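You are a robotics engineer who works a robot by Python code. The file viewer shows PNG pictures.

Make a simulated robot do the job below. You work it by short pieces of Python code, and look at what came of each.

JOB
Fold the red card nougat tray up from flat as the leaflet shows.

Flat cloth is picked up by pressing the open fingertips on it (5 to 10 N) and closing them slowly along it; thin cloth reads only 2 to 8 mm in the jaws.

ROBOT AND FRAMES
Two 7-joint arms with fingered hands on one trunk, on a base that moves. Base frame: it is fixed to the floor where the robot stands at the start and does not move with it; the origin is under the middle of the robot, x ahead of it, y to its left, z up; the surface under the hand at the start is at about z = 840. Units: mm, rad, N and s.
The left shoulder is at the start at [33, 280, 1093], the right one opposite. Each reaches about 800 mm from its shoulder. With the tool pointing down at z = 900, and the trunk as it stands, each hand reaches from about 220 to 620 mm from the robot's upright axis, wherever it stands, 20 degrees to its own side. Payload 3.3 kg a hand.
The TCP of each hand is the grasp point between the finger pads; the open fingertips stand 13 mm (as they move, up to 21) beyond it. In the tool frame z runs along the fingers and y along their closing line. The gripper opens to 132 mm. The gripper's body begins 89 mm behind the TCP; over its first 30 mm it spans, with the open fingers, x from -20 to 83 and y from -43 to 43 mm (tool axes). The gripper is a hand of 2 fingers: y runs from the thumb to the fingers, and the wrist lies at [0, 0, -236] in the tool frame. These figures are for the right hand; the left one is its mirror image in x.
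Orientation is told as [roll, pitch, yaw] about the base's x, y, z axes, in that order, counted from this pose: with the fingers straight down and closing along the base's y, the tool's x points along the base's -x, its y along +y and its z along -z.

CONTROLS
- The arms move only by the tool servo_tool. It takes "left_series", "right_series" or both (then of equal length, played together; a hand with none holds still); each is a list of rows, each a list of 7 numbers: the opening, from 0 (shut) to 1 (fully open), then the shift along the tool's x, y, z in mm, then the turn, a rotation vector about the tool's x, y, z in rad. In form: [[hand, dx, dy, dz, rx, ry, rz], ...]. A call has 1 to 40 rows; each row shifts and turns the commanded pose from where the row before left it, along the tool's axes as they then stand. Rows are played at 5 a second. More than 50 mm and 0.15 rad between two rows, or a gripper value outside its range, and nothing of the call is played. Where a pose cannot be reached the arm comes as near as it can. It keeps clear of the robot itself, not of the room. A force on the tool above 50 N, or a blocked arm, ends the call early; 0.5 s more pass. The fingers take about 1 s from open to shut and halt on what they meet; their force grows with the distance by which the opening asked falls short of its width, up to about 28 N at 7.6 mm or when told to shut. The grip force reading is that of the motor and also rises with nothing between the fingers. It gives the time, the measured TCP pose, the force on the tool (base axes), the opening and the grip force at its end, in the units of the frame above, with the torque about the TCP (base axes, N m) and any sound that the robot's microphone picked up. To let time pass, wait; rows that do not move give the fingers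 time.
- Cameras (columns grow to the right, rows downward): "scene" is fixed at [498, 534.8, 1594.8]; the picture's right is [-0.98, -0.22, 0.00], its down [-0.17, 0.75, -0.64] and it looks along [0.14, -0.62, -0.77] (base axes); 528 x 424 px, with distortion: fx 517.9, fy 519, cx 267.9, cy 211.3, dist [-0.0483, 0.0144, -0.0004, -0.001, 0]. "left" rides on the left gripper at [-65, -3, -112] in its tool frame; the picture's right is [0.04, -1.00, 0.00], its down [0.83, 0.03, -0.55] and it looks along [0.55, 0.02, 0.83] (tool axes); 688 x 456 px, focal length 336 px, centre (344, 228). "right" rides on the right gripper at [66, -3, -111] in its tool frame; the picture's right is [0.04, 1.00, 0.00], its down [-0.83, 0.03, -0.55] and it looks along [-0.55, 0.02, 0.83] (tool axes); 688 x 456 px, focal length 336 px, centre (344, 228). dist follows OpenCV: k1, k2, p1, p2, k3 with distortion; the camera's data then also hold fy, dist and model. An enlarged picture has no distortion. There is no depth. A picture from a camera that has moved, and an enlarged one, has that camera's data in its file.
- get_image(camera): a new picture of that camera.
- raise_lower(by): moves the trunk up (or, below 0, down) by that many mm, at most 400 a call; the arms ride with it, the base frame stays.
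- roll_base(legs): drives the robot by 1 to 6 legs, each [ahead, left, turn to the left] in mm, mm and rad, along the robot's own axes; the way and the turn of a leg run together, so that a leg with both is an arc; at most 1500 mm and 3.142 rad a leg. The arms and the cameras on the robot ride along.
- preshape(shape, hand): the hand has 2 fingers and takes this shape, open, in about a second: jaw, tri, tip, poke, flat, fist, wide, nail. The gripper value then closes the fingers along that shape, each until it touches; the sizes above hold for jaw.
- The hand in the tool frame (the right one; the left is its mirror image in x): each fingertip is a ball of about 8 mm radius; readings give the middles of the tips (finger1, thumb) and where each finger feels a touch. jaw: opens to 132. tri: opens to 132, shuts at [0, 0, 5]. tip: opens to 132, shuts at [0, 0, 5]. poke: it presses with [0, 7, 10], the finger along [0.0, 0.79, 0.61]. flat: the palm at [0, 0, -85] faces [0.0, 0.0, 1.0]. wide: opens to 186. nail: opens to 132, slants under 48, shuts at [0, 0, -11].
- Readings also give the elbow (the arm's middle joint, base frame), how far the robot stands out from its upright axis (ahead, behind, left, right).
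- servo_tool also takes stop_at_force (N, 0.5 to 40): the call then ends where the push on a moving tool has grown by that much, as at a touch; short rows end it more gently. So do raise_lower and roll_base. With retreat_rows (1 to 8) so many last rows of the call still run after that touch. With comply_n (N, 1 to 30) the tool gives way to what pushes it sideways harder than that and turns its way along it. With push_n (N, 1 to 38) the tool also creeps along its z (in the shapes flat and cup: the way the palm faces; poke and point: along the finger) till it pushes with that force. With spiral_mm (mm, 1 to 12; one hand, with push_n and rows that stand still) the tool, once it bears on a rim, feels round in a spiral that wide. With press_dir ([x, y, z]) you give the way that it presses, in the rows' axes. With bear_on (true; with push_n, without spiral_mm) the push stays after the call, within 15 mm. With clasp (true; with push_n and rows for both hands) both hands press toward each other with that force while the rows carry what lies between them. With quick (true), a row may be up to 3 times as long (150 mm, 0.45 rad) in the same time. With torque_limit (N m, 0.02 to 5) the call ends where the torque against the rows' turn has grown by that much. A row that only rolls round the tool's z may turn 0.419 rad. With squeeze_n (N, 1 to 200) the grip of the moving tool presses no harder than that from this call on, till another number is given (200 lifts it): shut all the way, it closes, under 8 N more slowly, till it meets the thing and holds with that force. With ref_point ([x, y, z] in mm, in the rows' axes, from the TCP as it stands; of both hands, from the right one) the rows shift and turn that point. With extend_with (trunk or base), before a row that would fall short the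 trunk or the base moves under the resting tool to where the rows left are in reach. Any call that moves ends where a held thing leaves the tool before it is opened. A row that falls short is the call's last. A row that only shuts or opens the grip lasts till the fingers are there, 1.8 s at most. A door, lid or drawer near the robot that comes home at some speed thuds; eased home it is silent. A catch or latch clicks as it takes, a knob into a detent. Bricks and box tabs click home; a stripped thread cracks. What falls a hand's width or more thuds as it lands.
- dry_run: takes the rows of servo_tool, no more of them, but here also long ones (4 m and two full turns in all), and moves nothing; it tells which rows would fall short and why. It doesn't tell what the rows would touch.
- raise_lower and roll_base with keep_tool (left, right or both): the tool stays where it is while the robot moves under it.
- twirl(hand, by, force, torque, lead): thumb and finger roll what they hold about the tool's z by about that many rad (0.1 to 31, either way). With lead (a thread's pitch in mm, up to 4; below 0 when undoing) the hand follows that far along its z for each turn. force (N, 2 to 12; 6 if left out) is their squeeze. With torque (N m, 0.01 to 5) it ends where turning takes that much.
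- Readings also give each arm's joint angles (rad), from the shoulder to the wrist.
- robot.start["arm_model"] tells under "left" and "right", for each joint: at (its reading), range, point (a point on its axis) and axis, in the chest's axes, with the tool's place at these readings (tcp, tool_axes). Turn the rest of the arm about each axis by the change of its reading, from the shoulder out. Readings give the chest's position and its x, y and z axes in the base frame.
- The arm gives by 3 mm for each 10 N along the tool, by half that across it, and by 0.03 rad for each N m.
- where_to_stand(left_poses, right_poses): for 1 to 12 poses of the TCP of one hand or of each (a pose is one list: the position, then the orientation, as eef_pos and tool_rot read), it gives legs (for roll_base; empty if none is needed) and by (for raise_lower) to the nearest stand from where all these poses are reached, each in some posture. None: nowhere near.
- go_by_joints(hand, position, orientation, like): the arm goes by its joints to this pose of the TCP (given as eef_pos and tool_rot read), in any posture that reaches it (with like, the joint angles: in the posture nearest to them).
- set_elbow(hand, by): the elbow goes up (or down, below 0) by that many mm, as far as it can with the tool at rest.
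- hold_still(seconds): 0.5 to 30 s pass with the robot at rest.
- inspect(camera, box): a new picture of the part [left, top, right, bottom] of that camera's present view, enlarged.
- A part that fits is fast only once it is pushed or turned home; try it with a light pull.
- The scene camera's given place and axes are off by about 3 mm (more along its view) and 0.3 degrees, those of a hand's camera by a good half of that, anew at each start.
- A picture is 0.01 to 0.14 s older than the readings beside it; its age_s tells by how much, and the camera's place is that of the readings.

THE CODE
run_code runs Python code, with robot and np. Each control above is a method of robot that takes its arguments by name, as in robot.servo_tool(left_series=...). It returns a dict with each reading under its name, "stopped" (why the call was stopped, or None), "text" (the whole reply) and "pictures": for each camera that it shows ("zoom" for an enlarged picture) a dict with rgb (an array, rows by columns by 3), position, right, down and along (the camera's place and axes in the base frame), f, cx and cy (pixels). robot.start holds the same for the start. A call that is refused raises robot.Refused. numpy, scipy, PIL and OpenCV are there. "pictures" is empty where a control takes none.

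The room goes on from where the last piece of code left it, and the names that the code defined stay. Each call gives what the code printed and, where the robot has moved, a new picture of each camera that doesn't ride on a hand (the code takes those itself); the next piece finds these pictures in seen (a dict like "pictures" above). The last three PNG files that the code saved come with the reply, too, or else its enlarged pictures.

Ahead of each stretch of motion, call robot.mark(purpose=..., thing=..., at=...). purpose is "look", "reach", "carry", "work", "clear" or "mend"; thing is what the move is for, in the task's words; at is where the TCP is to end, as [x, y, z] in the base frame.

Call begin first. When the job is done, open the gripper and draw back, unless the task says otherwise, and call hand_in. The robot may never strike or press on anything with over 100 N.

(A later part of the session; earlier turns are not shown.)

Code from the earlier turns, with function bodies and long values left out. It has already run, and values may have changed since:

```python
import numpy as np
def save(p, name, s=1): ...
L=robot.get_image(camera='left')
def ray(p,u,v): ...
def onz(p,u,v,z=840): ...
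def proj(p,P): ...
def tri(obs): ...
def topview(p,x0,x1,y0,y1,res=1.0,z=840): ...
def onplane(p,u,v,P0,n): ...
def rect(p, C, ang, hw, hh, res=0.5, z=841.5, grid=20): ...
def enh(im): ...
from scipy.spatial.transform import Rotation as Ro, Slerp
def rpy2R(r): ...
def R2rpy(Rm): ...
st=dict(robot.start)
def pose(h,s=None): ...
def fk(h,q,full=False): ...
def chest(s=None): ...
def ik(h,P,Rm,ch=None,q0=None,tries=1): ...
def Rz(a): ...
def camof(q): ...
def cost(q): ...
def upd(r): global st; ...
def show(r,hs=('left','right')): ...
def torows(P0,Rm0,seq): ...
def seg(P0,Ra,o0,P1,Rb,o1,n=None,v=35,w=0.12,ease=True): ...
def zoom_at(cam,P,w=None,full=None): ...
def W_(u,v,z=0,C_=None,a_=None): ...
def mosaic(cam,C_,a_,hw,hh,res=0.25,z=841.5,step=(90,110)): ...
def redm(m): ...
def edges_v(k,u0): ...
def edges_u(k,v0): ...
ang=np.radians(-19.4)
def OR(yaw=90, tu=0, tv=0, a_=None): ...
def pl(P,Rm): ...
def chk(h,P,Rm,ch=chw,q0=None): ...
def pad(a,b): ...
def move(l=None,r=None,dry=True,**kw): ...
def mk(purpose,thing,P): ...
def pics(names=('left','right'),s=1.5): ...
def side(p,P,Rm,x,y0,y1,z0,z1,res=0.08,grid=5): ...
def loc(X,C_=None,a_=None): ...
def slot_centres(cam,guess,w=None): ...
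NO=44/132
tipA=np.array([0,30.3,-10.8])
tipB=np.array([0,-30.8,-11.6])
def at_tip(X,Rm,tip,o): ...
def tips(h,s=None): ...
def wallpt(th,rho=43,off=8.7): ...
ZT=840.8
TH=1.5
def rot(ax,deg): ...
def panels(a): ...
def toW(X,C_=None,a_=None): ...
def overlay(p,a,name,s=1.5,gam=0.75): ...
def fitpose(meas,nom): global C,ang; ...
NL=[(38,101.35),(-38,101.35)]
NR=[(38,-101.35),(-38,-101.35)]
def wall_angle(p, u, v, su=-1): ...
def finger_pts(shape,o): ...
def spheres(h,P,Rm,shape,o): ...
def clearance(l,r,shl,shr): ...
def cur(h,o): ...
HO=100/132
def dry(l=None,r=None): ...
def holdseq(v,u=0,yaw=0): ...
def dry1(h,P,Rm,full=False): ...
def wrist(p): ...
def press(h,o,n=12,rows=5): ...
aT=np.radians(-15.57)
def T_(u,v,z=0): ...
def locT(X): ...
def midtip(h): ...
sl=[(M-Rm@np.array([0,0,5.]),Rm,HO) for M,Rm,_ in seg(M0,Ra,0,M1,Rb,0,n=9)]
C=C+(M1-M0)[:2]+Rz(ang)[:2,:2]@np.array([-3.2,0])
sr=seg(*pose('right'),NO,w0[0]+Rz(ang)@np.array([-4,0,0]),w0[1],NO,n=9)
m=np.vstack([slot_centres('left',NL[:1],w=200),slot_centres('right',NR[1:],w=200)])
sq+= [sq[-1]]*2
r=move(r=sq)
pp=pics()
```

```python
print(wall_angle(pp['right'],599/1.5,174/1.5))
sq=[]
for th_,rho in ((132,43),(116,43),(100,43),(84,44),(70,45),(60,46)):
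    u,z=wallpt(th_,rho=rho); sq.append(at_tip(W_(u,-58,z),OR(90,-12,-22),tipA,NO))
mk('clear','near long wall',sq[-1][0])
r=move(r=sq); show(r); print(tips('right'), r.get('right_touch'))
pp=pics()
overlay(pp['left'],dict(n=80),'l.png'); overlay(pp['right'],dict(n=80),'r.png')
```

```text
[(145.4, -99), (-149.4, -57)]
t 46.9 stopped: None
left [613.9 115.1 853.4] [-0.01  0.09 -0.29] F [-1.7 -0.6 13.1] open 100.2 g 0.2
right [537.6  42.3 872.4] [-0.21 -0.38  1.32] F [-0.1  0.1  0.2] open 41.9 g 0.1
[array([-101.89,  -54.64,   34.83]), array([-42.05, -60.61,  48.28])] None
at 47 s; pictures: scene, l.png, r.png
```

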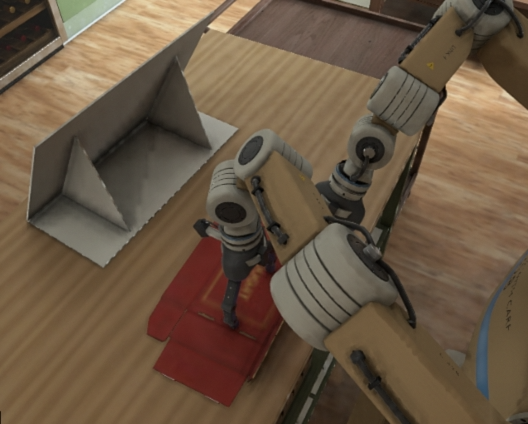

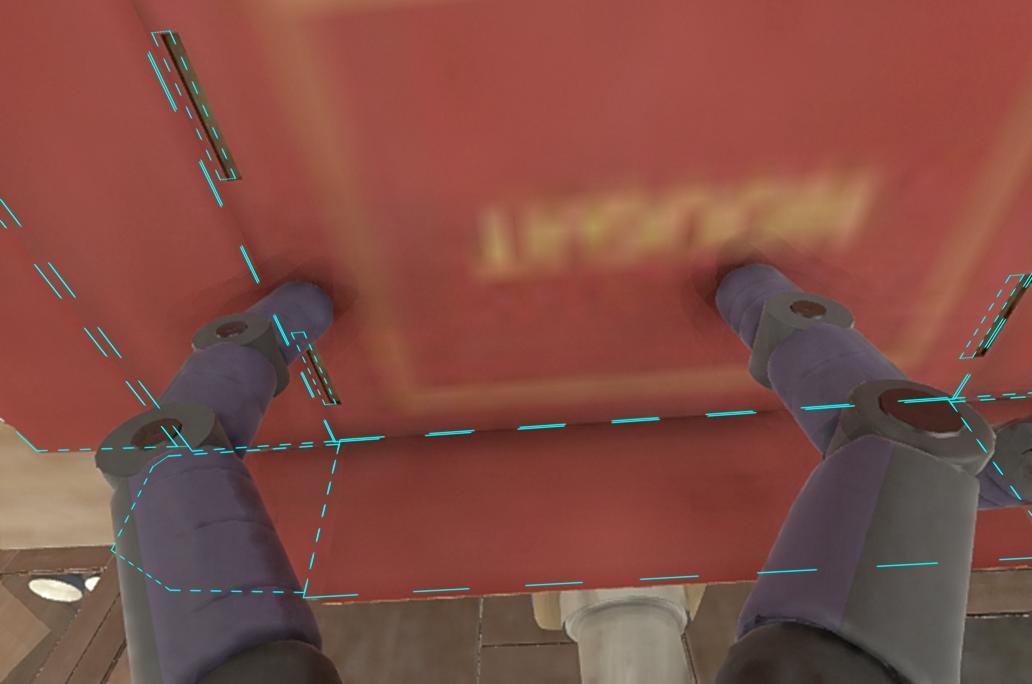

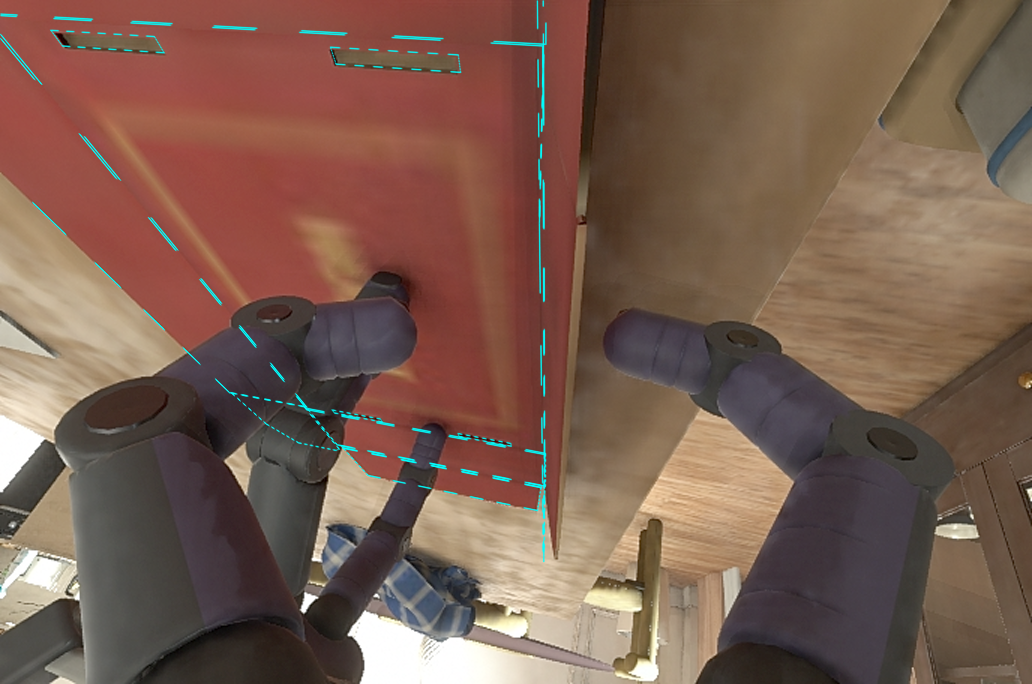

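```python
print(wall_angle(pp['right'],582/1.5,221/1.5))
z=zoom_at('right',W_(-88,-104,45),w=200); overlay(z,dict(n=72),'z1.png')
```

```text
[(72.8, -104), (-83.0, -15)]
at 47 s; pictures: z1.png
```

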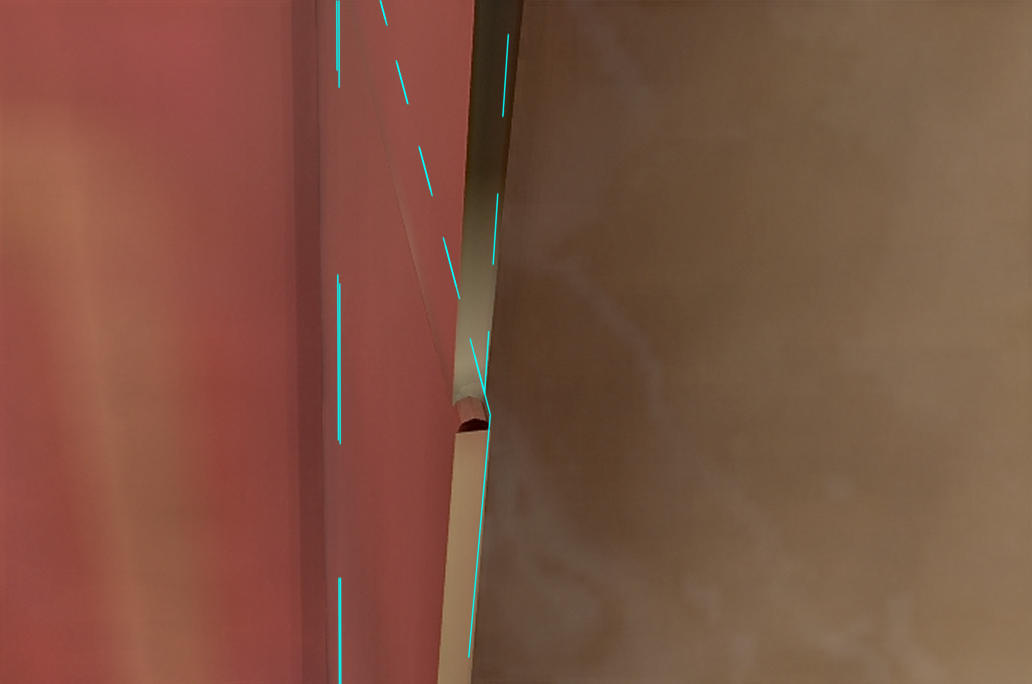

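```python
s0=robot.start; P,Rm=pose('left',s0); Lp0=L['pictures']['left']
for uv in [(207,330),(850,307),(175,427),(882,400)]:
    X=onplane(Lp0,uv[0]/1.5,uv[1]/1.5,P+Rm@np.array([-11,0,0]),Rm[:,0]); print(Rm.T@(X-P))
P,Rm=pose('left')
for uv in [(231,329),(806,308)]:
    X=onplane(pp['left'],uv[0]/1.5,uv[1]/1.5,P+Rm@np.array([-11,0,0]),Rm[:,0]); print('now',Rm.T@(X-P))
print(st['left_fingertips'])
M0=midtip('left'); P0,Ra=pose('left'); off=loc(M0); print(off,locT(M0))
yaw0=np.degrees(R2rpy(Ra)[2]-aT); dyaw=180+np.degrees(aT-ang)
Mend=np.array([42-off[0],48-off[1]]); print(Mend,yaw0,dyaw)
def turnseq(M0T,yaw0,dyaw,Mend,tilt0,n=26,o=1.0):
    sq=[]
    for i in range(1,n+1):
        s=i/n; s=s-0.35*np.sin(2*np.pi*s)/(2*np.pi)
        s2=1-(1-s)**1.3
        M=T_(*(M0T[:2]+s2*(Mend-M0T[:2])),M0T[2]); Rm=OR(yaw0+s*dyaw,tilt0*max(0,1-s*6),0,aT)
        sq.append((M-Rm@np.array([0,0,5.]),Rm,o))
    return sq
sq=turnseq(locT(M0),yaw0,dyaw,Mend,5)
print(dry(sq))
allp=np.vstack(list(panels(dict(n=73)).values()))
mx=[]
for P,Rm,_ in sq:
    M=P+Rm@np.array([0,0,5.]); da=R2rpy(Rm)[2]-R2rpy(Ra)[2]
    X=(allp-[off[0],off[1],0])@Rz(ang+da).T+[M[0],M[1],0]
    mx.append(((np.array([884.3,110.9])-X[:,:2])@np.array([.9429,-.3332])).min())
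print(np.round(mx))
```

```text
[-11.    64.36 -21.32]
[-11.   -69.85 -21.1 ]
[-11.    53.99 -51.37]
[-11.   -59.01 -50.11]
now [-11.    60.05 -23.42]
now [-11.   -59.89 -22.82]
[[-0.4, 58.8, 4.9], [-0.2, -58.4, 4.0]]
[-14.04  35.59   7.62] [123.86  70.2    7.62]
[56.04 12.41] -1.2749591768461972 178.4334435014275
every row is in reach
[ 96.  87.  77.  69.  60.  51.  44.  33.  26.  23.  27.  36.  42.  44.
  52.  65.  84. 105. 129. 153. 177. 197. 216. 232. 246. 242.]
at 47 s; pictures: scene
```

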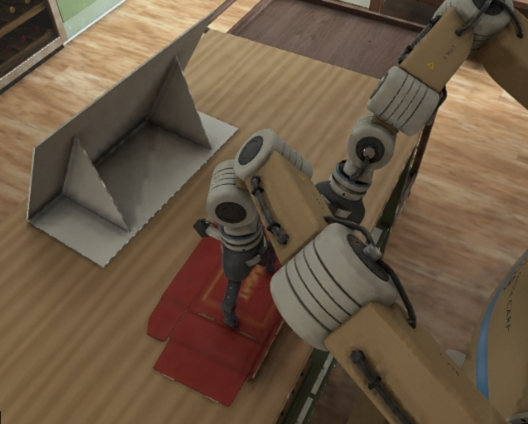

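```python
def snd(r):
    for ln in r['text'].split('\n'):
        if any(w in ln.lower() for w in('sound','heard','click','thud','crack')): print('>>',ln)
P0,Ra=pose('left'); P1,Rb=pose('right')
Rv=OR(yaw0,0,0,aT)
sl=[(M-Rm@np.array([0,0,5.]),Rm,o) for M,Rm,o in seg(M0+[0,0,2.5],Ra,HO,M0+[0,0,2.5],Rv,1,n=5,ease=False)]
Pw=T_(-50,-120,85); Rw=OR(90,-20,-15,aT)
w1=P1+np.array([0,0,32])+Rz(aT)@np.array([-3,-12,0])
sr=seg(P1,Rb,NO,w1,Rb,NO,n=2,ease=False)+seg(w1,Rb,NO,Pw,Rw,NO,n=5)
sl=[(P0+[0,0,1],Ra,HO)]*2+sl
print(clearance(sl,sr,'jaw','nail'),clearance(sq,[sr[-1]],'jaw','nail').min())
mk('clear','near long wall',Pw)
r=move(l=sl,r=sr); show(r); snd(r); print(r['left_fingertips'],r.get('left_touch'),tips('left'))
pp=pics(('left',)); overlay(pp['left'],dict(n=73),'l.png')
```

```text
[ 29.  39.  58.  88. 126. 157. 177.] 87.0
DRY: right hand would fall short: row 7 (row 7: joint 4 at its end (1 is at the shoulder); short by 14.0 mm and 0.017 rad; the last pose is in reach with the trunk moved by -50.0 mm; with extend_with the robot looks for a place from which the rows are in reach)
left fingertips at the last pose, as now bent (base frame): [[630.0, 175.0, 847.0], [595.0, 62.0, 847.0]]
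right fingertips at the last pose, as now bent (base frame): [[364.0, -15.0, 925.0], [417.0, -36.0, 947.0]]
Traceback (most recent call last):
  File "code40", line 14, in <module>
    r=move(l=sl,r=sr); show(r); snd(r); print(r['left_fingertips'],r.get('left_touch'),tips('left'))
                       ~~~~^^^
  File "code9", line 8, in show
    print('t',r.get('clock'),'stopped:',r['stopped'])
              ^^^^^
AttributeError: 'NoneType' object has no attribute 'get'
at 47 s; pictures: scene
```

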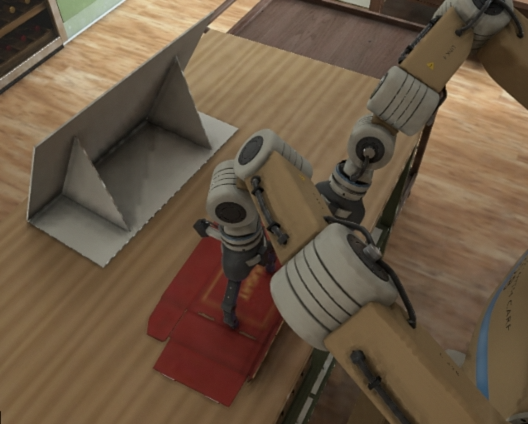

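```python
for v in(-10,-30):
    for tv in(-5,-15,-22):
        Rm=OR(90,-20,tv,aT); w=at_tip(T_(42-136,v,-8),Rm,tipA,NO); print(v,tv,dry1('right',w[0],w[1]),np.round(locT(w[0]+Rm@np.array([0,0,-236]))))
Pw=T_(-25,-95,85); Rw=OR(90,-15,-12,aT)
sr=seg(P1,Rb,NO,w1,Rb,NO,n=2,ease=False)+seg(w1,Rb,NO,Pw,Rw,NO,n=5)
print(dry(sl,sr),clearance(sl,sr,'jaw','nail'),clearance(sq,[sr[-1]],'jaw','nail').min())
print(np.round([locT(sq[-1][0]+sq[-1][1]@np.array([0,0,-236])),locT(Pw+Rw@np.array([0,0,-236]))]))
```

```text
-10 -5 body [-143.  -29.  213.]
-10 -15 body [-143.  -67.  206.]
-10 -22 ok [-143.  -93.  198.]
-30 -5 body [-143.  -49.  213.]
-30 -15 body [-143.  -87.  206.]
-30 -22 ok [-143. -113.  198.]
every row is in reach [ 29.  39.  53.  75. 102. 124. 139.] 55.0
[[  56.   12.  249.]
 [ -86. -142.  308.]]
at 47 s; pictures: scene
```

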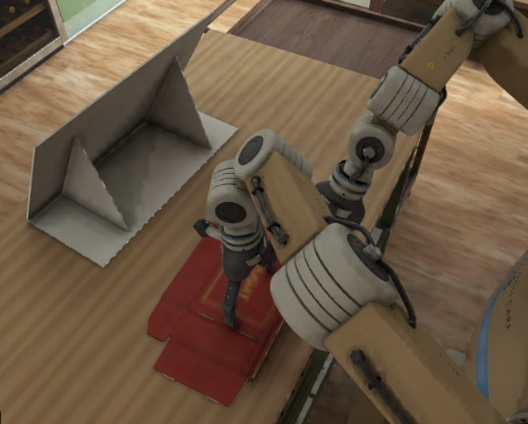

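```python
Pw=T_(-25,-95,85); Rw=OR(90,-15,-18,aT)
sr=seg(P1,Rb,NO,w1,Rb,NO,n=2,ease=False)+seg(w1,Rb,NO,Pw,Rw,NO,n=5)
mk('clear','near long wall',Pw)
r=move(l=sl,r=sr); show(r); snd(r); print(r['left_fingertips'],r.get('left_touch'),tips('left'))
pp=pics(('left',)); overlay(pp['left'],dict(n=73),'l.png')
```

```text
t 48.8 stopped: None
left [612.4 117.4 852.4] [ 0.   0.  -0.3] F [-0.6  1.5  4. ] open 131.3 g 0.1
right [426.7  -5.1 927.1] [-0.26 -0.31  1.3 ] F [ 0.3 -0.3  0.3] open 41.9 g 0.0
[[0.2, 83.1, 2.0], [-0.1, -76.2, 4.0]] [None, [0.1, -76.1, 10.5]] [array([-11.27, 120.48,   9.85]), array([-19.66, -38.6 ,   7.37])]
at 49 s; pictures: scene, l.png
```

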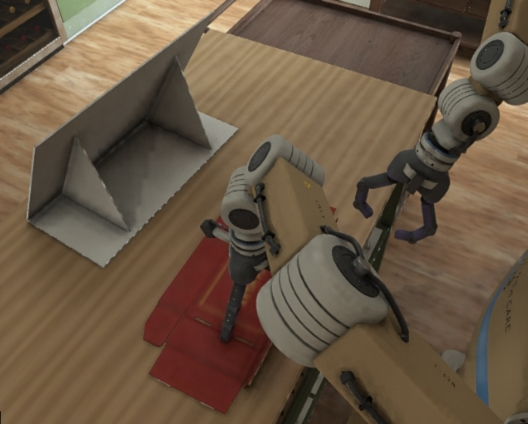

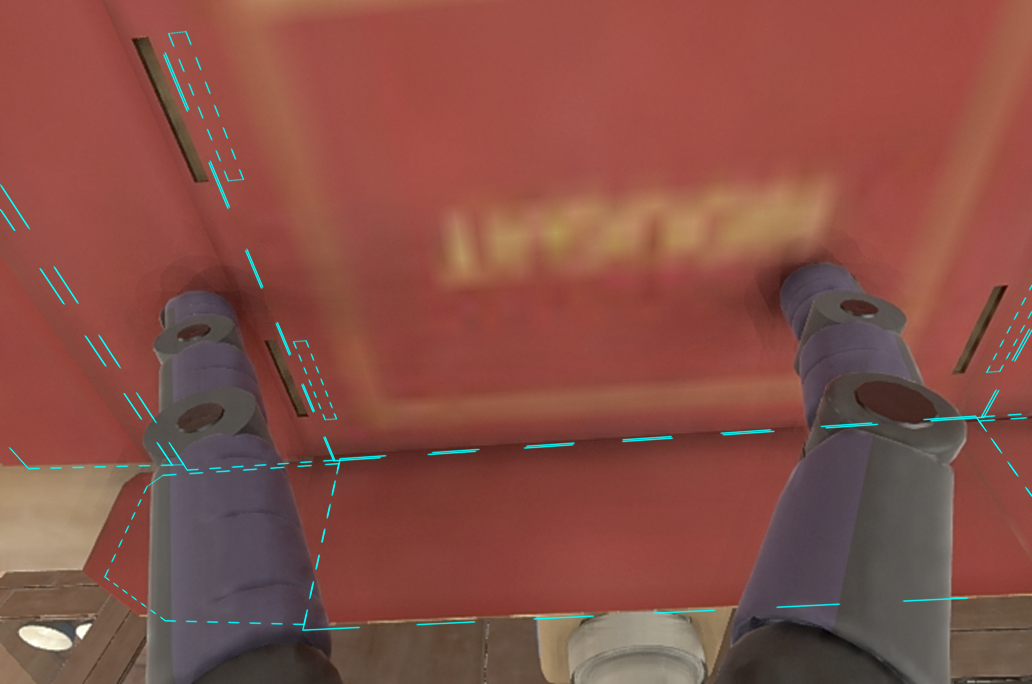

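```python
mk('work','floor of the red card tray',pose('left')[0])
r=press('left',1.0,8,rows=5); show(r); snd(r); print(r['left_fingertips'],r.get('left_touch'),tips('left'))
C=W_(0,9)[:2]
m=slot_centres('left',[NL[0],NR[1]],w=200); print(m); fitpose(m,[NL[0],NR[1]])
pp=pics(('left',)); overlay(pp['left'],dict(n=73),'l.png')
```

```text
t 49.9 stopped: None
left [612.9 116.7 853.3] [-0.  -0.  -0.3] F [-0.3  0.7  9.7] open 130.5 g 0.2
right [426.   -5.  925.8] [-0.26 -0.31  1.3 ] F [ 0.7 -0.2  0.6] open 41.9 g 0.1
[[-0.3, 73.7, 4.5], [0.4, -75.5, 5.2]] [[-0.6, 74.9, 11.0], [0.0, -74.5, 11.8]] [array([-10.55, 110.48,   7.78]), array([-19.54, -38.45,   7.53])]
[[  37.36  102.66   22.3    52.3   100.85  104.45]
 [ -39.1  -100.47  -54.1   -24.2  -102.25  -98.65]]
shift [-0.87  1.1 ] turn -0.07495851788184728 res [ 0.1   0.27 -0.1  -0.27]
at 50 s; pictures: scene, l.png
```

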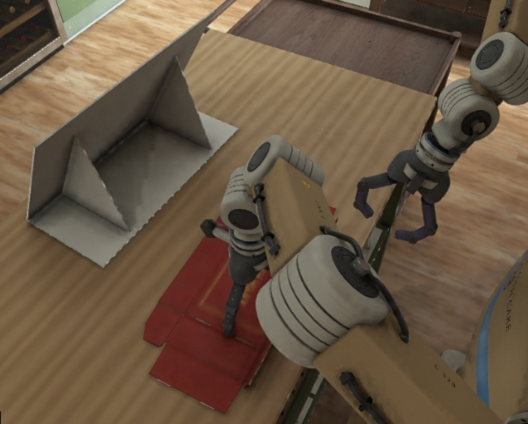

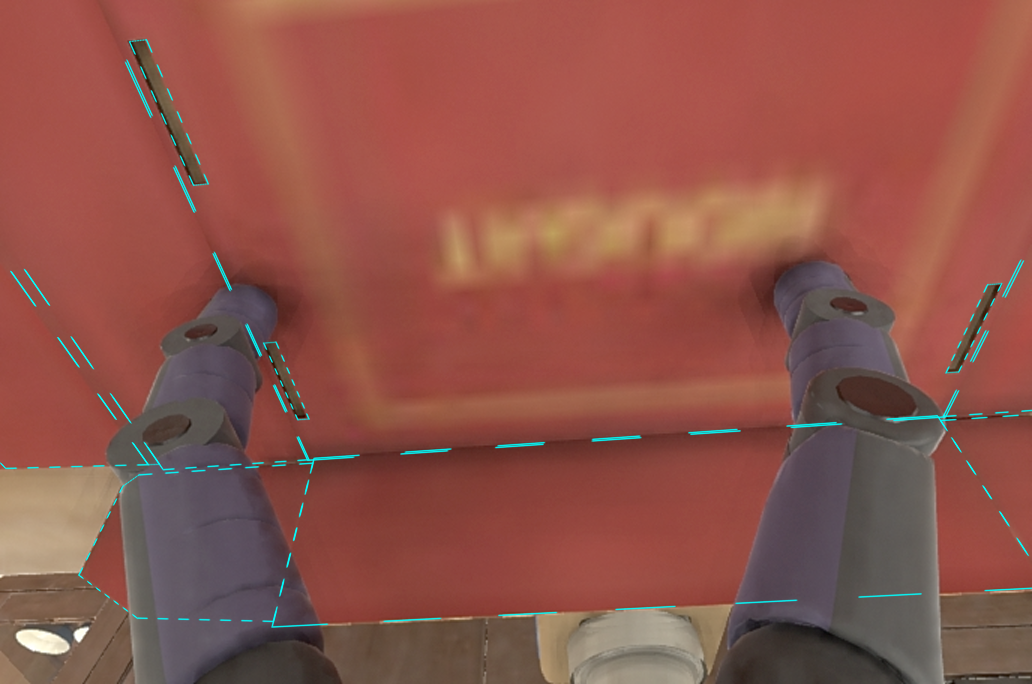

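```python
M0=midtip('left'); P0,Ra=pose('left'); off=loc(M0); print(off,locT(M0))
yaw0=np.degrees(R2rpy(Ra)[2]-aT); dyaw=180+np.degrees(aT-ang)
Mend=np.array([44-off[0],42-off[1]]); print(Mend,yaw0,dyaw)
sq=turnseq(locT(M0),yaw0,dyaw,Mend,0,n=28); print(dry(sq))
ang_rel=ang-R2rpy(Ra)[2]
def follow(h='left'):
    global C,ang
    P,Rm=pose(h); ang=R2rpy(Rm)[2]+ang_rel; C=(midtip(h)-Rz(ang)@off)[:2]
mk('work','red card tray',sq[-1][0])
r=move(l=sq[:11],push_n=7,bear_on=True); show(r); snd(r); print(r['left_fingertips'],r.get('left_touch'))
follow(); pp=pics(('left',)); overlay(pp['left'],dict(n=73),'l.png')
```

```text
[-14.11  26.8    7.5 ] [122.92  71.5    7.5 ]
[58.11 15.2 ] -1.6187338539246947 178.50840201930933
every row is in reach
t 52.6 stopped: None
left [579.2 100.8 853.7] [-0.   -0.01  0.81] F [ 1.1 -0.5  9.3] open 132.0 g 0.1
right [426.1  -5.2 925.8] [-0.26 -0.32  1.3 ] F [ 0.  -0.2 -0.5] open 41.9 g 0.0
[[0.5, 73.8, 5.8], [0.1, -72.5, 6.9]] [[2.1, 76.6, 12.0], [0.5, -73.5, 12.1]]
at 53 s; pictures: scene, l.png
```

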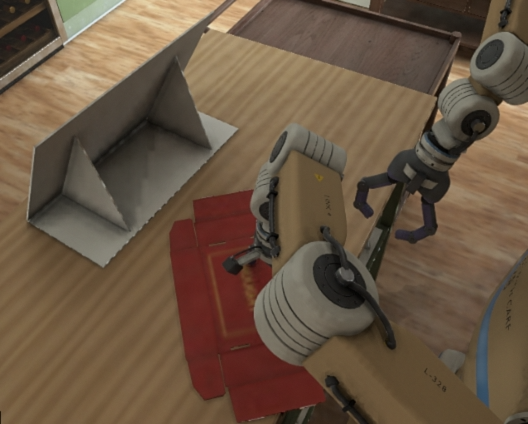

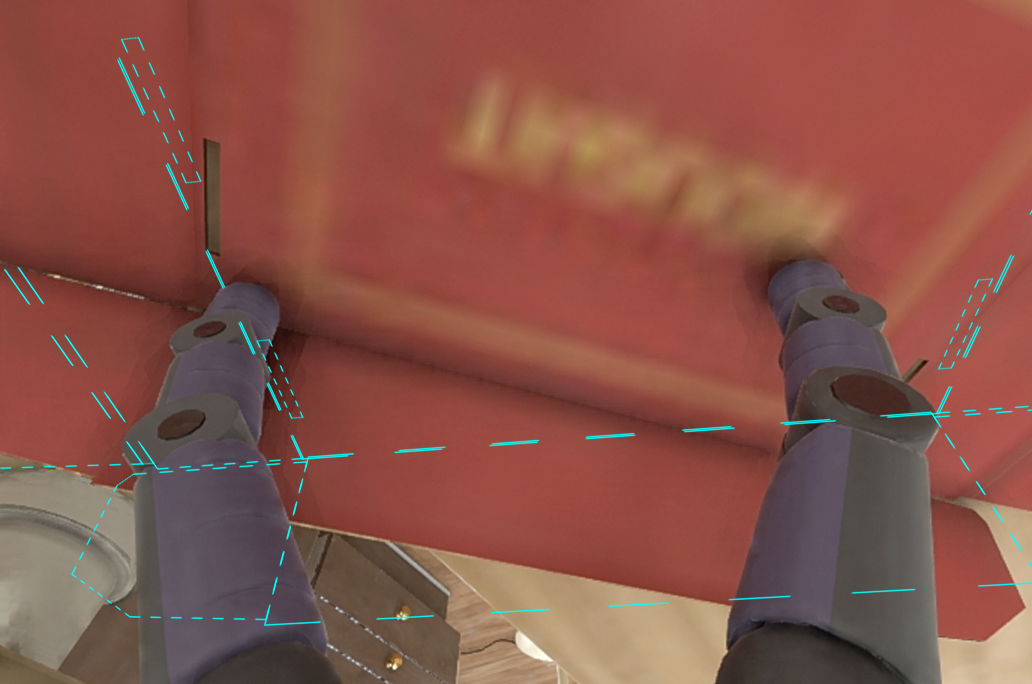

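```python
def corner_fit(obs):
    # obs: (picture,u,v,model point xyz)
    m=[loc(onz(p,u,v,ZT+X[2])) for p,u,v,X in obs]; fitpose(m,[X[:2] for *_,X in obs])
Lp=pp['left']
corner_fit([(Lp,212/1.5,140/1.5,(-23,101.35,TH)),(Lp,213/1.5,254/1.5,(-53,101.35,TH)),(Lp,924/1.5,360/1.5,(-23,-101.35,TH))])
print(np.degrees(ang),locT([*C,ZT]),tips('left'),[locT(W_(*t)) for t in tips('left')])
overlay(Lp,dict(n=73),'l.png'); overlay(seen['scene'],dict(n=73),'s.png',2)
```

```text
shift [12.31 -9.86] turn -23.501738013101168 res [ 0.06  0.39  0.15  0.19 -0.21 -0.58]
25.731696329545464 [139.17  55.49   0.  ] [array([-65.01,  92.08,   6.95]), array([-13.65, -44.91,   6.14])] [array([29.55, 81.76,  6.95]), array([158.55,  12.75,   6.14])]
at 53 s; pictures: l.png, s.png
```

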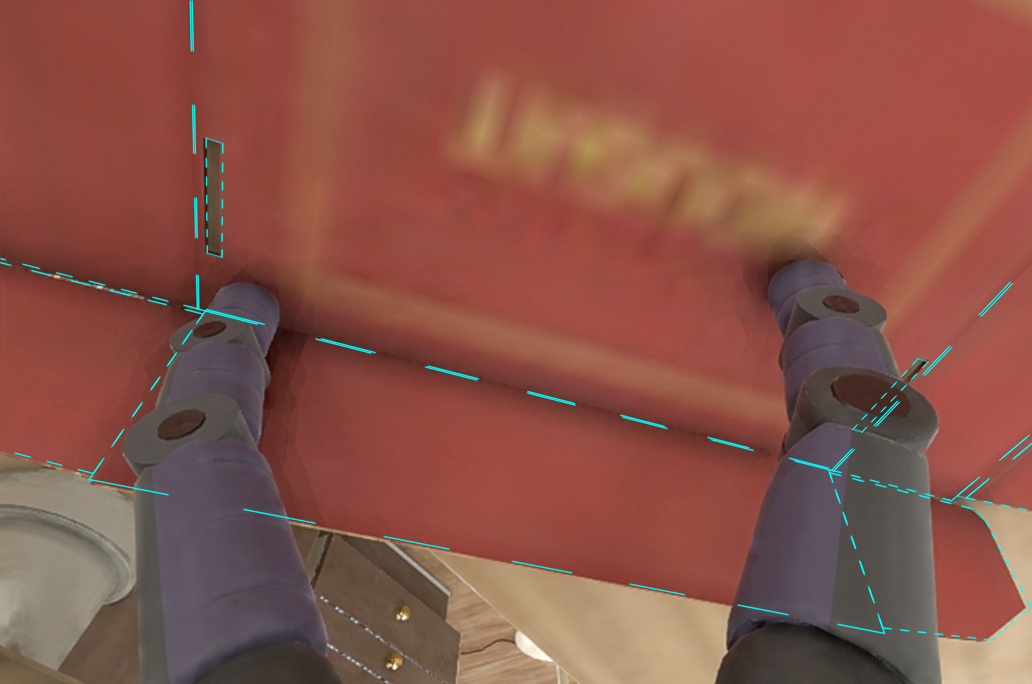

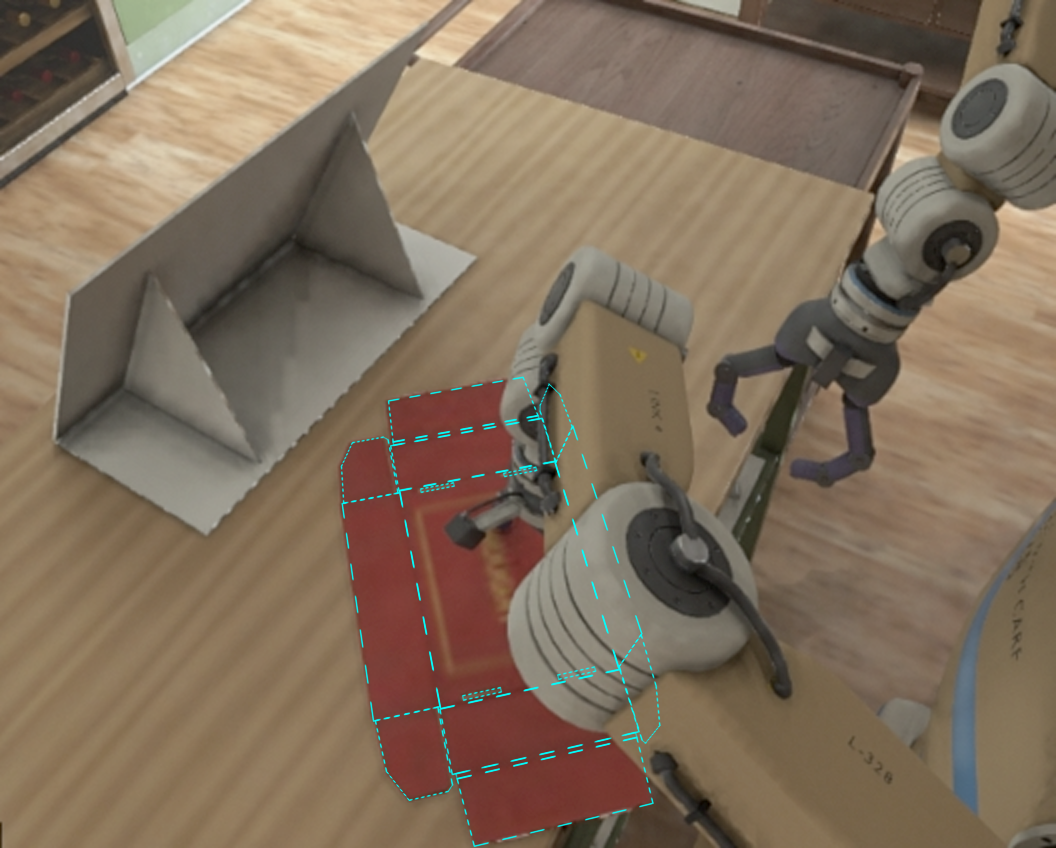

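```python
def replan(n,endC=(44,48),bias=-0.011):
    global off,ang_rel
    M0=midtip('left'); P0,Ra=pose('left'); off=loc(M0); ang_rel=ang-R2rpy(Ra)[2]
    yaw0=np.degrees(R2rpy(Ra)[2]-aT); dyaw=180+np.degrees(aT-ang)
    Mend=np.array([endC[0]-off[0],endC[1]-off[1]]); M0T=locT(M0); print('yaw',yaw0,dyaw,'M',M0T,Mend)
    sq=[]
    for i in range(1,n+1):
        s=i/n; s=s-0.35*np.sin(2*np.pi*s)/(2*np.pi)
        M=T_(*(M0T[:2]+s*(Mend-M0T[:2])),M0T[2]); Rm=Rz(np.radians(s*dyaw))@Ra@Ro.from_rotvec([bias,0,0]).as_matrix()
        sq.append((M-Rm@np.array([0,0,5.]),Rm,1.0))
    return sq
sq=replan(22); print(dry(sq),clearance(sq,cur('right',NO),'jaw','nail').min())
mk('work','red card tray',sq[-1][0])
r=move(l=sq[:11],push_n=7,bear_on=True); show(r); snd(r); print(r['left_fingertips'],r.get('left_touch'),r['left_ft_torque'])
follow(); pp=pics(('left',)); overlay(pp['left'],dict(n=73),'l.png')
```

```text
yaw 61.69310250803127 138.69830367045455 M [94.75 47.2   7.9 ] [82.84 24.92]
every row is in reach 77.0
t 55.3 stopped: None
left [570.4  90.5 853.8] [ 0.   -0.01  2.02] F [-1.9 -0.3  5.7] open 129.4 g 0.0
right [426.2  -5.2 925.7] [-0.26 -0.32  1.3 ] F [ 0.4  0.6 -0.1] open 41.9 g 0.0
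[[0.3, 74.1, 4.0], [-0.5, -74.5, 4.9]] [[3.5, 80.0, 10.9], [1.3, -75.8, 10.7]] [0.14, -0.28, -0.16]
at 55 s; pictures: scene, l.png
```

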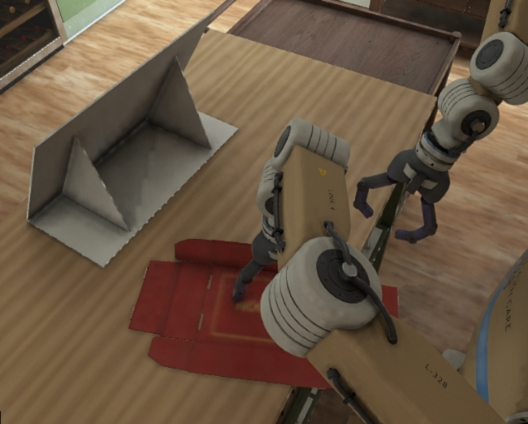

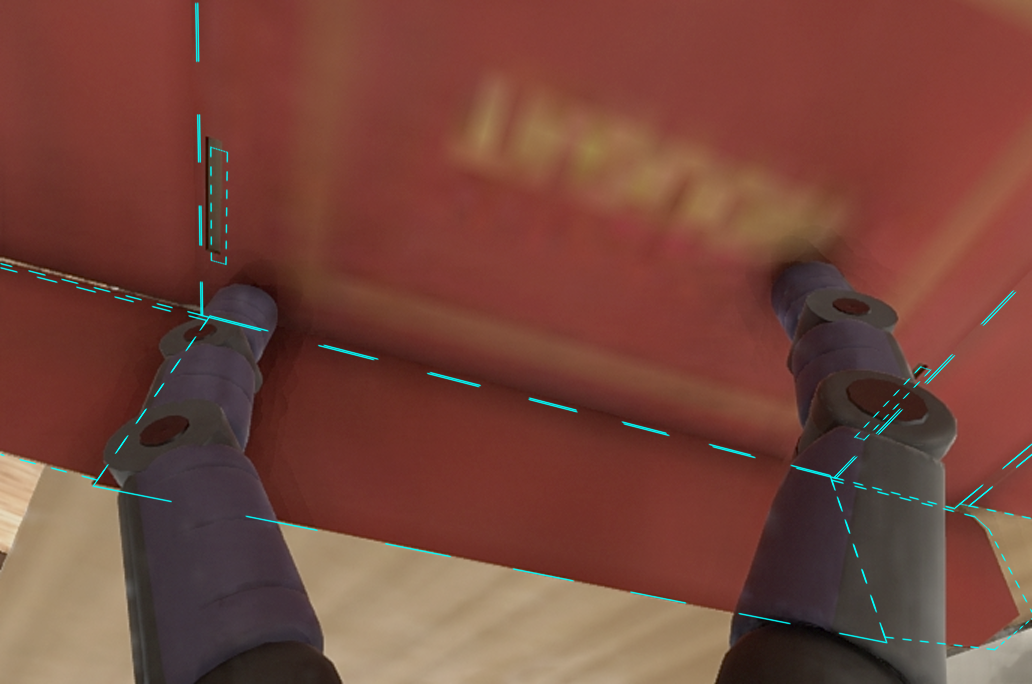

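```python
r=move(l=sq[11:],push_n=7,bear_on=True); show(r); snd(r); print(r['left_fingertips'],r.get('left_touch'),r['left_ft_torque'])
follow(); ang-=np.pi; A=dict(f=73)
print(locT([*C,ZT]),np.degrees(ang),tips('left'))
pp=pics(); overlay(pp['left'],A,'l.png'); overlay(pp['right'],A,'r.png')
```

```text
t 57.9 stopped: None
left [561.3  84.1 853.5] [ 0.01 -0.01 -3.06] F [-0.2  1.6  7.3] open 131.3 g 0.1
right [425.9  -5.2 925.9] [-0.26 -0.32  1.3 ] F [-0.1  0.4 -0.2] open 41.9 g 0.1
[[-0.1, 74.2, 4.7], [-0.5, -74.5, 4.9]] [[3.9, 79.8, 10.7], [1.9, -77.0, 11.2]] [0.24, 0.02, -0.39]
[43.09 49.35  0.  ] -375.6591957090046 [array([ 64.61, -92.66,   8.45]), array([12.41, 46.57,  7.36])]
at 58 s; pictures: scene, l.png, r.png
```

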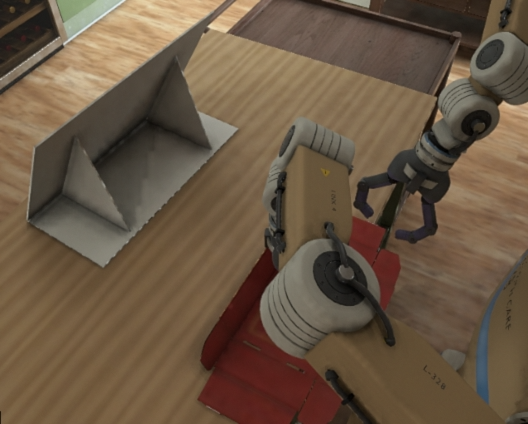

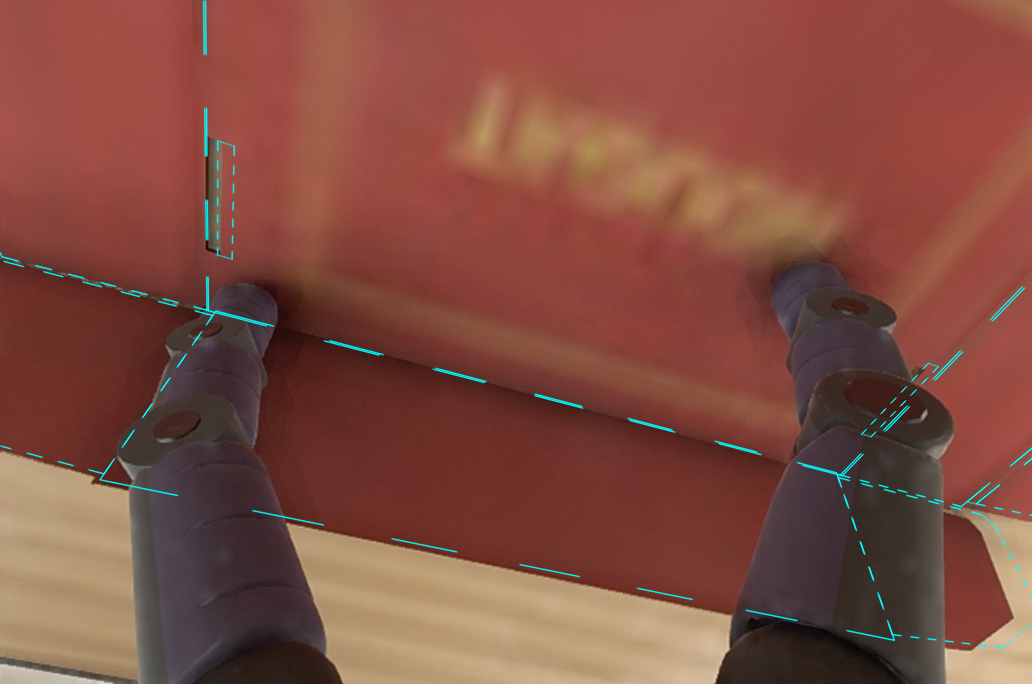

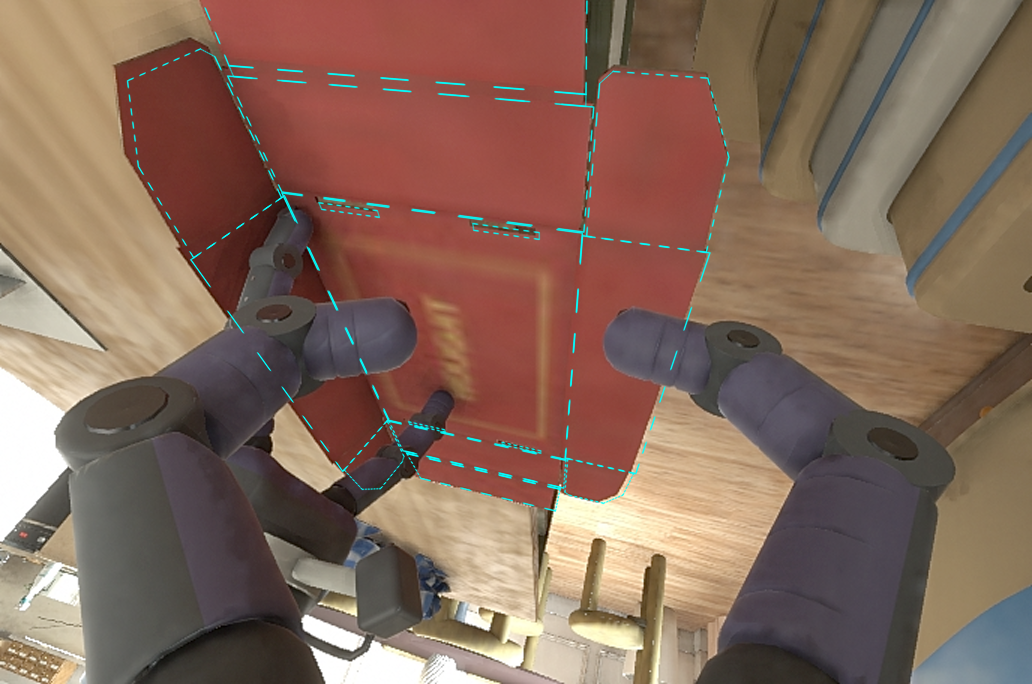

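```python
ang=(ang+np.pi)%(2*np.pi)-np.pi
P0,Ra=pose('left'); Ph=W_(10,58,16); Rh=OR(180,0,0)
a1=(P0+[0,0,8]+Rz(ang)@np.array([-1,0,0]),Ra,1.0)
top=(Ph+[0,0,10],Rh,1.0)
a2=(P0+[0,0,18]+Rz(ang)@np.array([-6,5,0]),Rz(-0.04)@Ra,1.0)
sl=[a1,a2]+seg(*a2,*top,n=6)+[(Ph+[0,0,3],Rh,1.0),(Ph,Rh,1.0)]
RH=OR(90,-20,-25)
w0=at_tip(W_(-138,-58,22),RH,tipA,NO)
sr=seg(*pose('right'),NO,*w0,n=10)
print(clearance(sl,sr,'jaw','nail'),dry(sl,sr))
hook=[at_tip(W_(u,-58,z),RH,tipA,NO) for u,z in [(-137,5),(-134,-6),(-127,-8),(-120,-6)]]
print(dry(None,sr+hook))
```

```text
[74. 79. 84. 86. 84. 84. 83. 82. 81. 79.] right hand would fall short: row 9, 10 (row 9: the arm would meet the robot's body; short by 9.0 mm and 0.017 rad; the last pose is in reach with the trunk moved by -50.0
right hand would fall short: row 9, 10 (row 9: the arm would meet the robot's body; short by 9.0 mm and 0.017 rad; another posture of the arm reaches the last pose; with
at 58 s; pictures: scene
```

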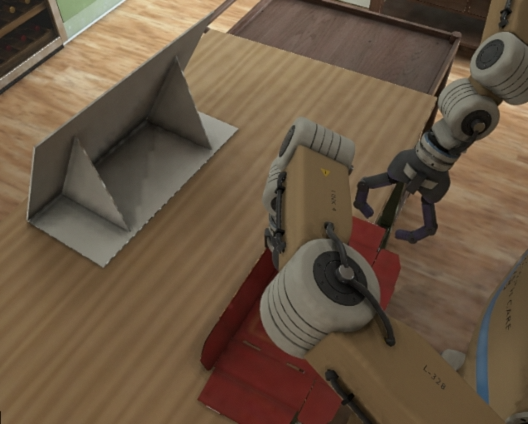

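```python
for yaw,tu,tv,v in [(90,-20,-32,-70),(90,-18,-28,-80),(115,-12,-28,-70),(125,-8,-28,-70),(125,-8,-28,-80),(135,-3,-28,-70)]:
    RH=OR(yaw,tu,tv); w0=at_tip(W_(-135,v,18),RH,tipA,NO)
    sr=seg(*pose('right'),NO,*w0,n=10); hook=[at_tip(W_(u,v,z),RH,tipA,NO) for u,z in [(-134.5,3),(-132,-6),(-126,-8),(-120,-6)]]
    print(yaw,tu,tv,v,'inner',np.round(loc(hook[2][0]+RH@tipB)),'wrist',np.round(locT(w0[0]+RH@np.array([0,0,-236]))),dry(None,sr+hook)[:90])
```

```text
90 -20 -32 -70 inner [-69. -81.  10.] wrist [-141. -138.  206.] right hand would fall short: row 8, 10 (row 8: joint 4 at its end (1 is at the shoulder); 
90 -18 -28 -80 inner [-68. -89.   9.] wrist [-133. -135.  215.] every row is in reach
115 -12 -28 -70 inner [-72. -53.  15.] wrist [-112. -115.  224.] every row is in reach
125 -8 -28 -70 inner [-77. -43.  15.] wrist [ -99. -111.  226.] every row is in reach
125 -8 -28 -80 inner [-77. -53.  15.] wrist [ -99. -121.  226.] every row is in reach
135 -3 -28 -70 inner [-83. -33.  15.] wrist [ -83. -108.  228.] every row is in reach
at 58 s; pictures: scene
```

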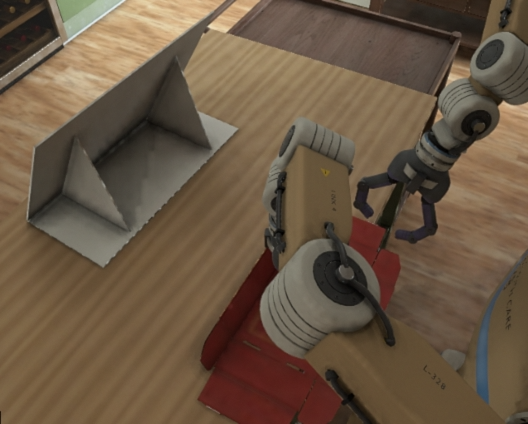

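```python
RH=OR(115,-12,-28); w0=at_tip(W_(-136,-75,20),RH,tipA,NO)
sr=seg(*pose('right'),NO,*w0,n=10)
print(clearance(sl,sr,'jaw','nail'))
mk('reach','floor of the red card tray',Ph)
r=move(l=sl,r=sr); show(r); snd(r)
mk('work','floor of the red card tray',Ph-[0,0,3])
r=press('left',1.0,12,rows=4); show(r); print(r['left_fingertips'],r.get('left_touch'),r['left_ft_torque'])
pp=pics(); 
m=slot_centres('right',NR,w=160); print(m); fitpose(m,NR)
print(locT([*C,ZT]),np.degrees(ang),tips('left'),tips('right'))
overlay(pp['left'],A,'l.png'); overlay(pp['right'],A,'r.png')
```

```text
[73. 77. 80. 82. 79. 77. 75. 73. 72. 70.]
t 61.1 stopped: None
left [555.1 170.  854.7] [ 0.01 -0.    2.88] F [-0.1  0.7  0. ] open 130.7 g 0.0
right [411.5  84.2 861.4] [-0.4  -0.35  1.75] F [-0.6 -0.5  0.1] open 41.9 g 0.0
t 62.4 stopped: None
left [554.3 170.1 852.4] [ 0.01 -0.    2.88] F [ 0.7  0.8 11.3] open 131.4 g 0.2
right [409.1  84.5 861.9] [-0.4  -0.35  1.75] F [-0.5 -0.8  0.5] open 41.9 g 0.0
[[-0.4, 74.3, 4.8], [0.2, -75.2, 3.8]] [[-0.3, 74.9, 11.0], [0.3, -77.8, 10.8]] [0.12, -0.05, -0.04]
Traceback (most recent call last):
  File "code50", line 10, in <module>
    m=slot_centres('right',NR,w=160); print(m); fitpose(m,NR)
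  File "code21", line 17, in slot_centres
    k=1+np.argmax(stt[1:,4]); mm=lab==k
        ~~~~~~~~~^^^^^^^^^^^
ValueError: attempt to get argmax of an empty sequence
at 62 s; pictures: scene, l.png, r.png
```

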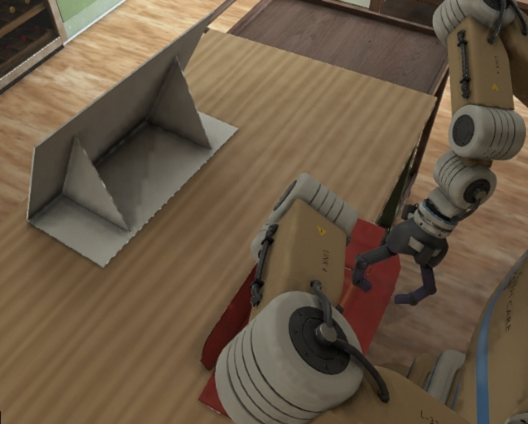

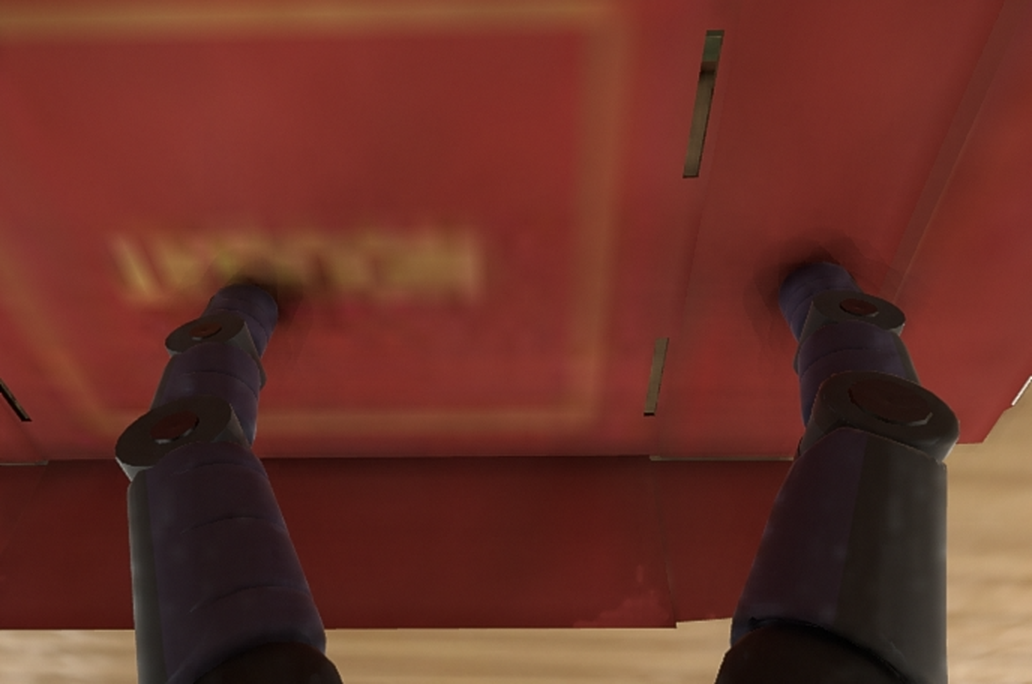

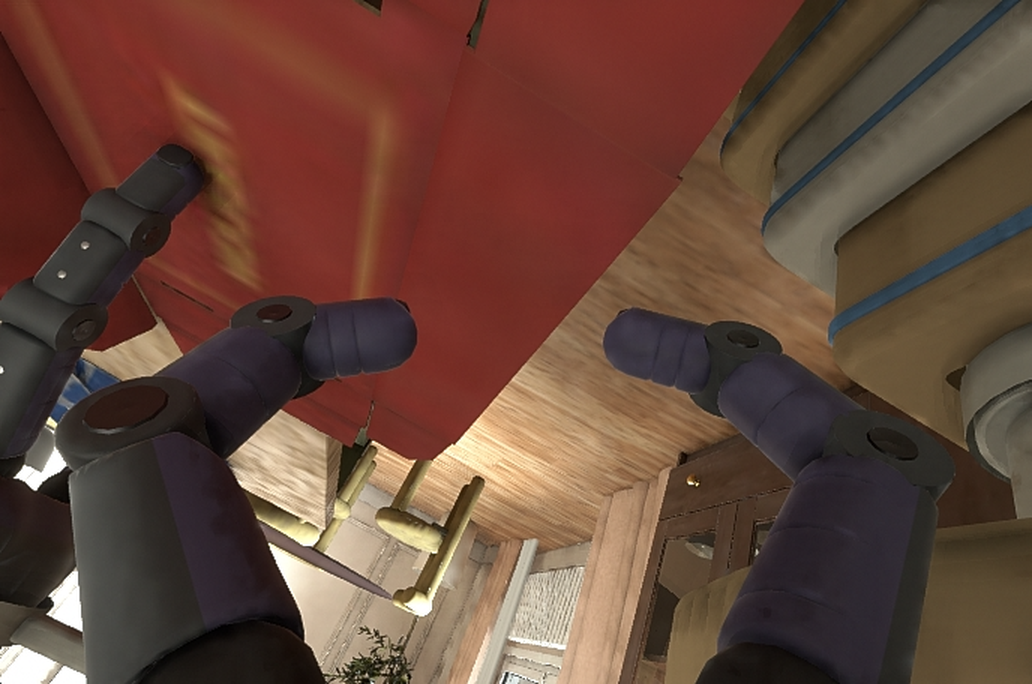

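```python
Lp,Rp=pp['left'],pp['right']
corner_fit([(Lp,715/1.5,30/1.5,(-53,101.35,TH)),(Lp,691/1.5,177/1.5,(-23,101.35,TH)),(Lp,649/1.5,415/1.5,(53,101.35,TH)),(Lp,27/1.5,420/1.5,(53,-101.35,TH))])
print(loc(onz(Rp,682/1.5,179/1.5,ZT+1)),loc(onz(Rp,456/1.5,444/1.5,ZT+1)),wall_angle(Lp,677/1.5,628/1.5,su=1))
print(locT([*C,ZT]),np.degrees(ang),tips('left'),tips('right'))
overlay(pp['left'],A,'l.png'); overlay(pp['right'],A,'r.png')
```

```text
shift [ 0.58 -1.38] turn -0.549532329783828 res [ 0.5  -0.46  0.27 -0.09 -0.51 -0.14 -0.26  0.69]
[-122.35 -105.42    1.  ] [-122.78  101.92    1.  ] [(68.5, 104), (57.8, 106)]
[43.67 47.97  0.  ] -16.208728038788436 [array([  9.35, -14.96,   7.17]), array([  6.02, 134.51,   7.42])] [array([-136.67,  -77.02,   18.86]), array([-82.59, -59.02,  42.26])]
at 62 s; pictures: l.png, r.png
```

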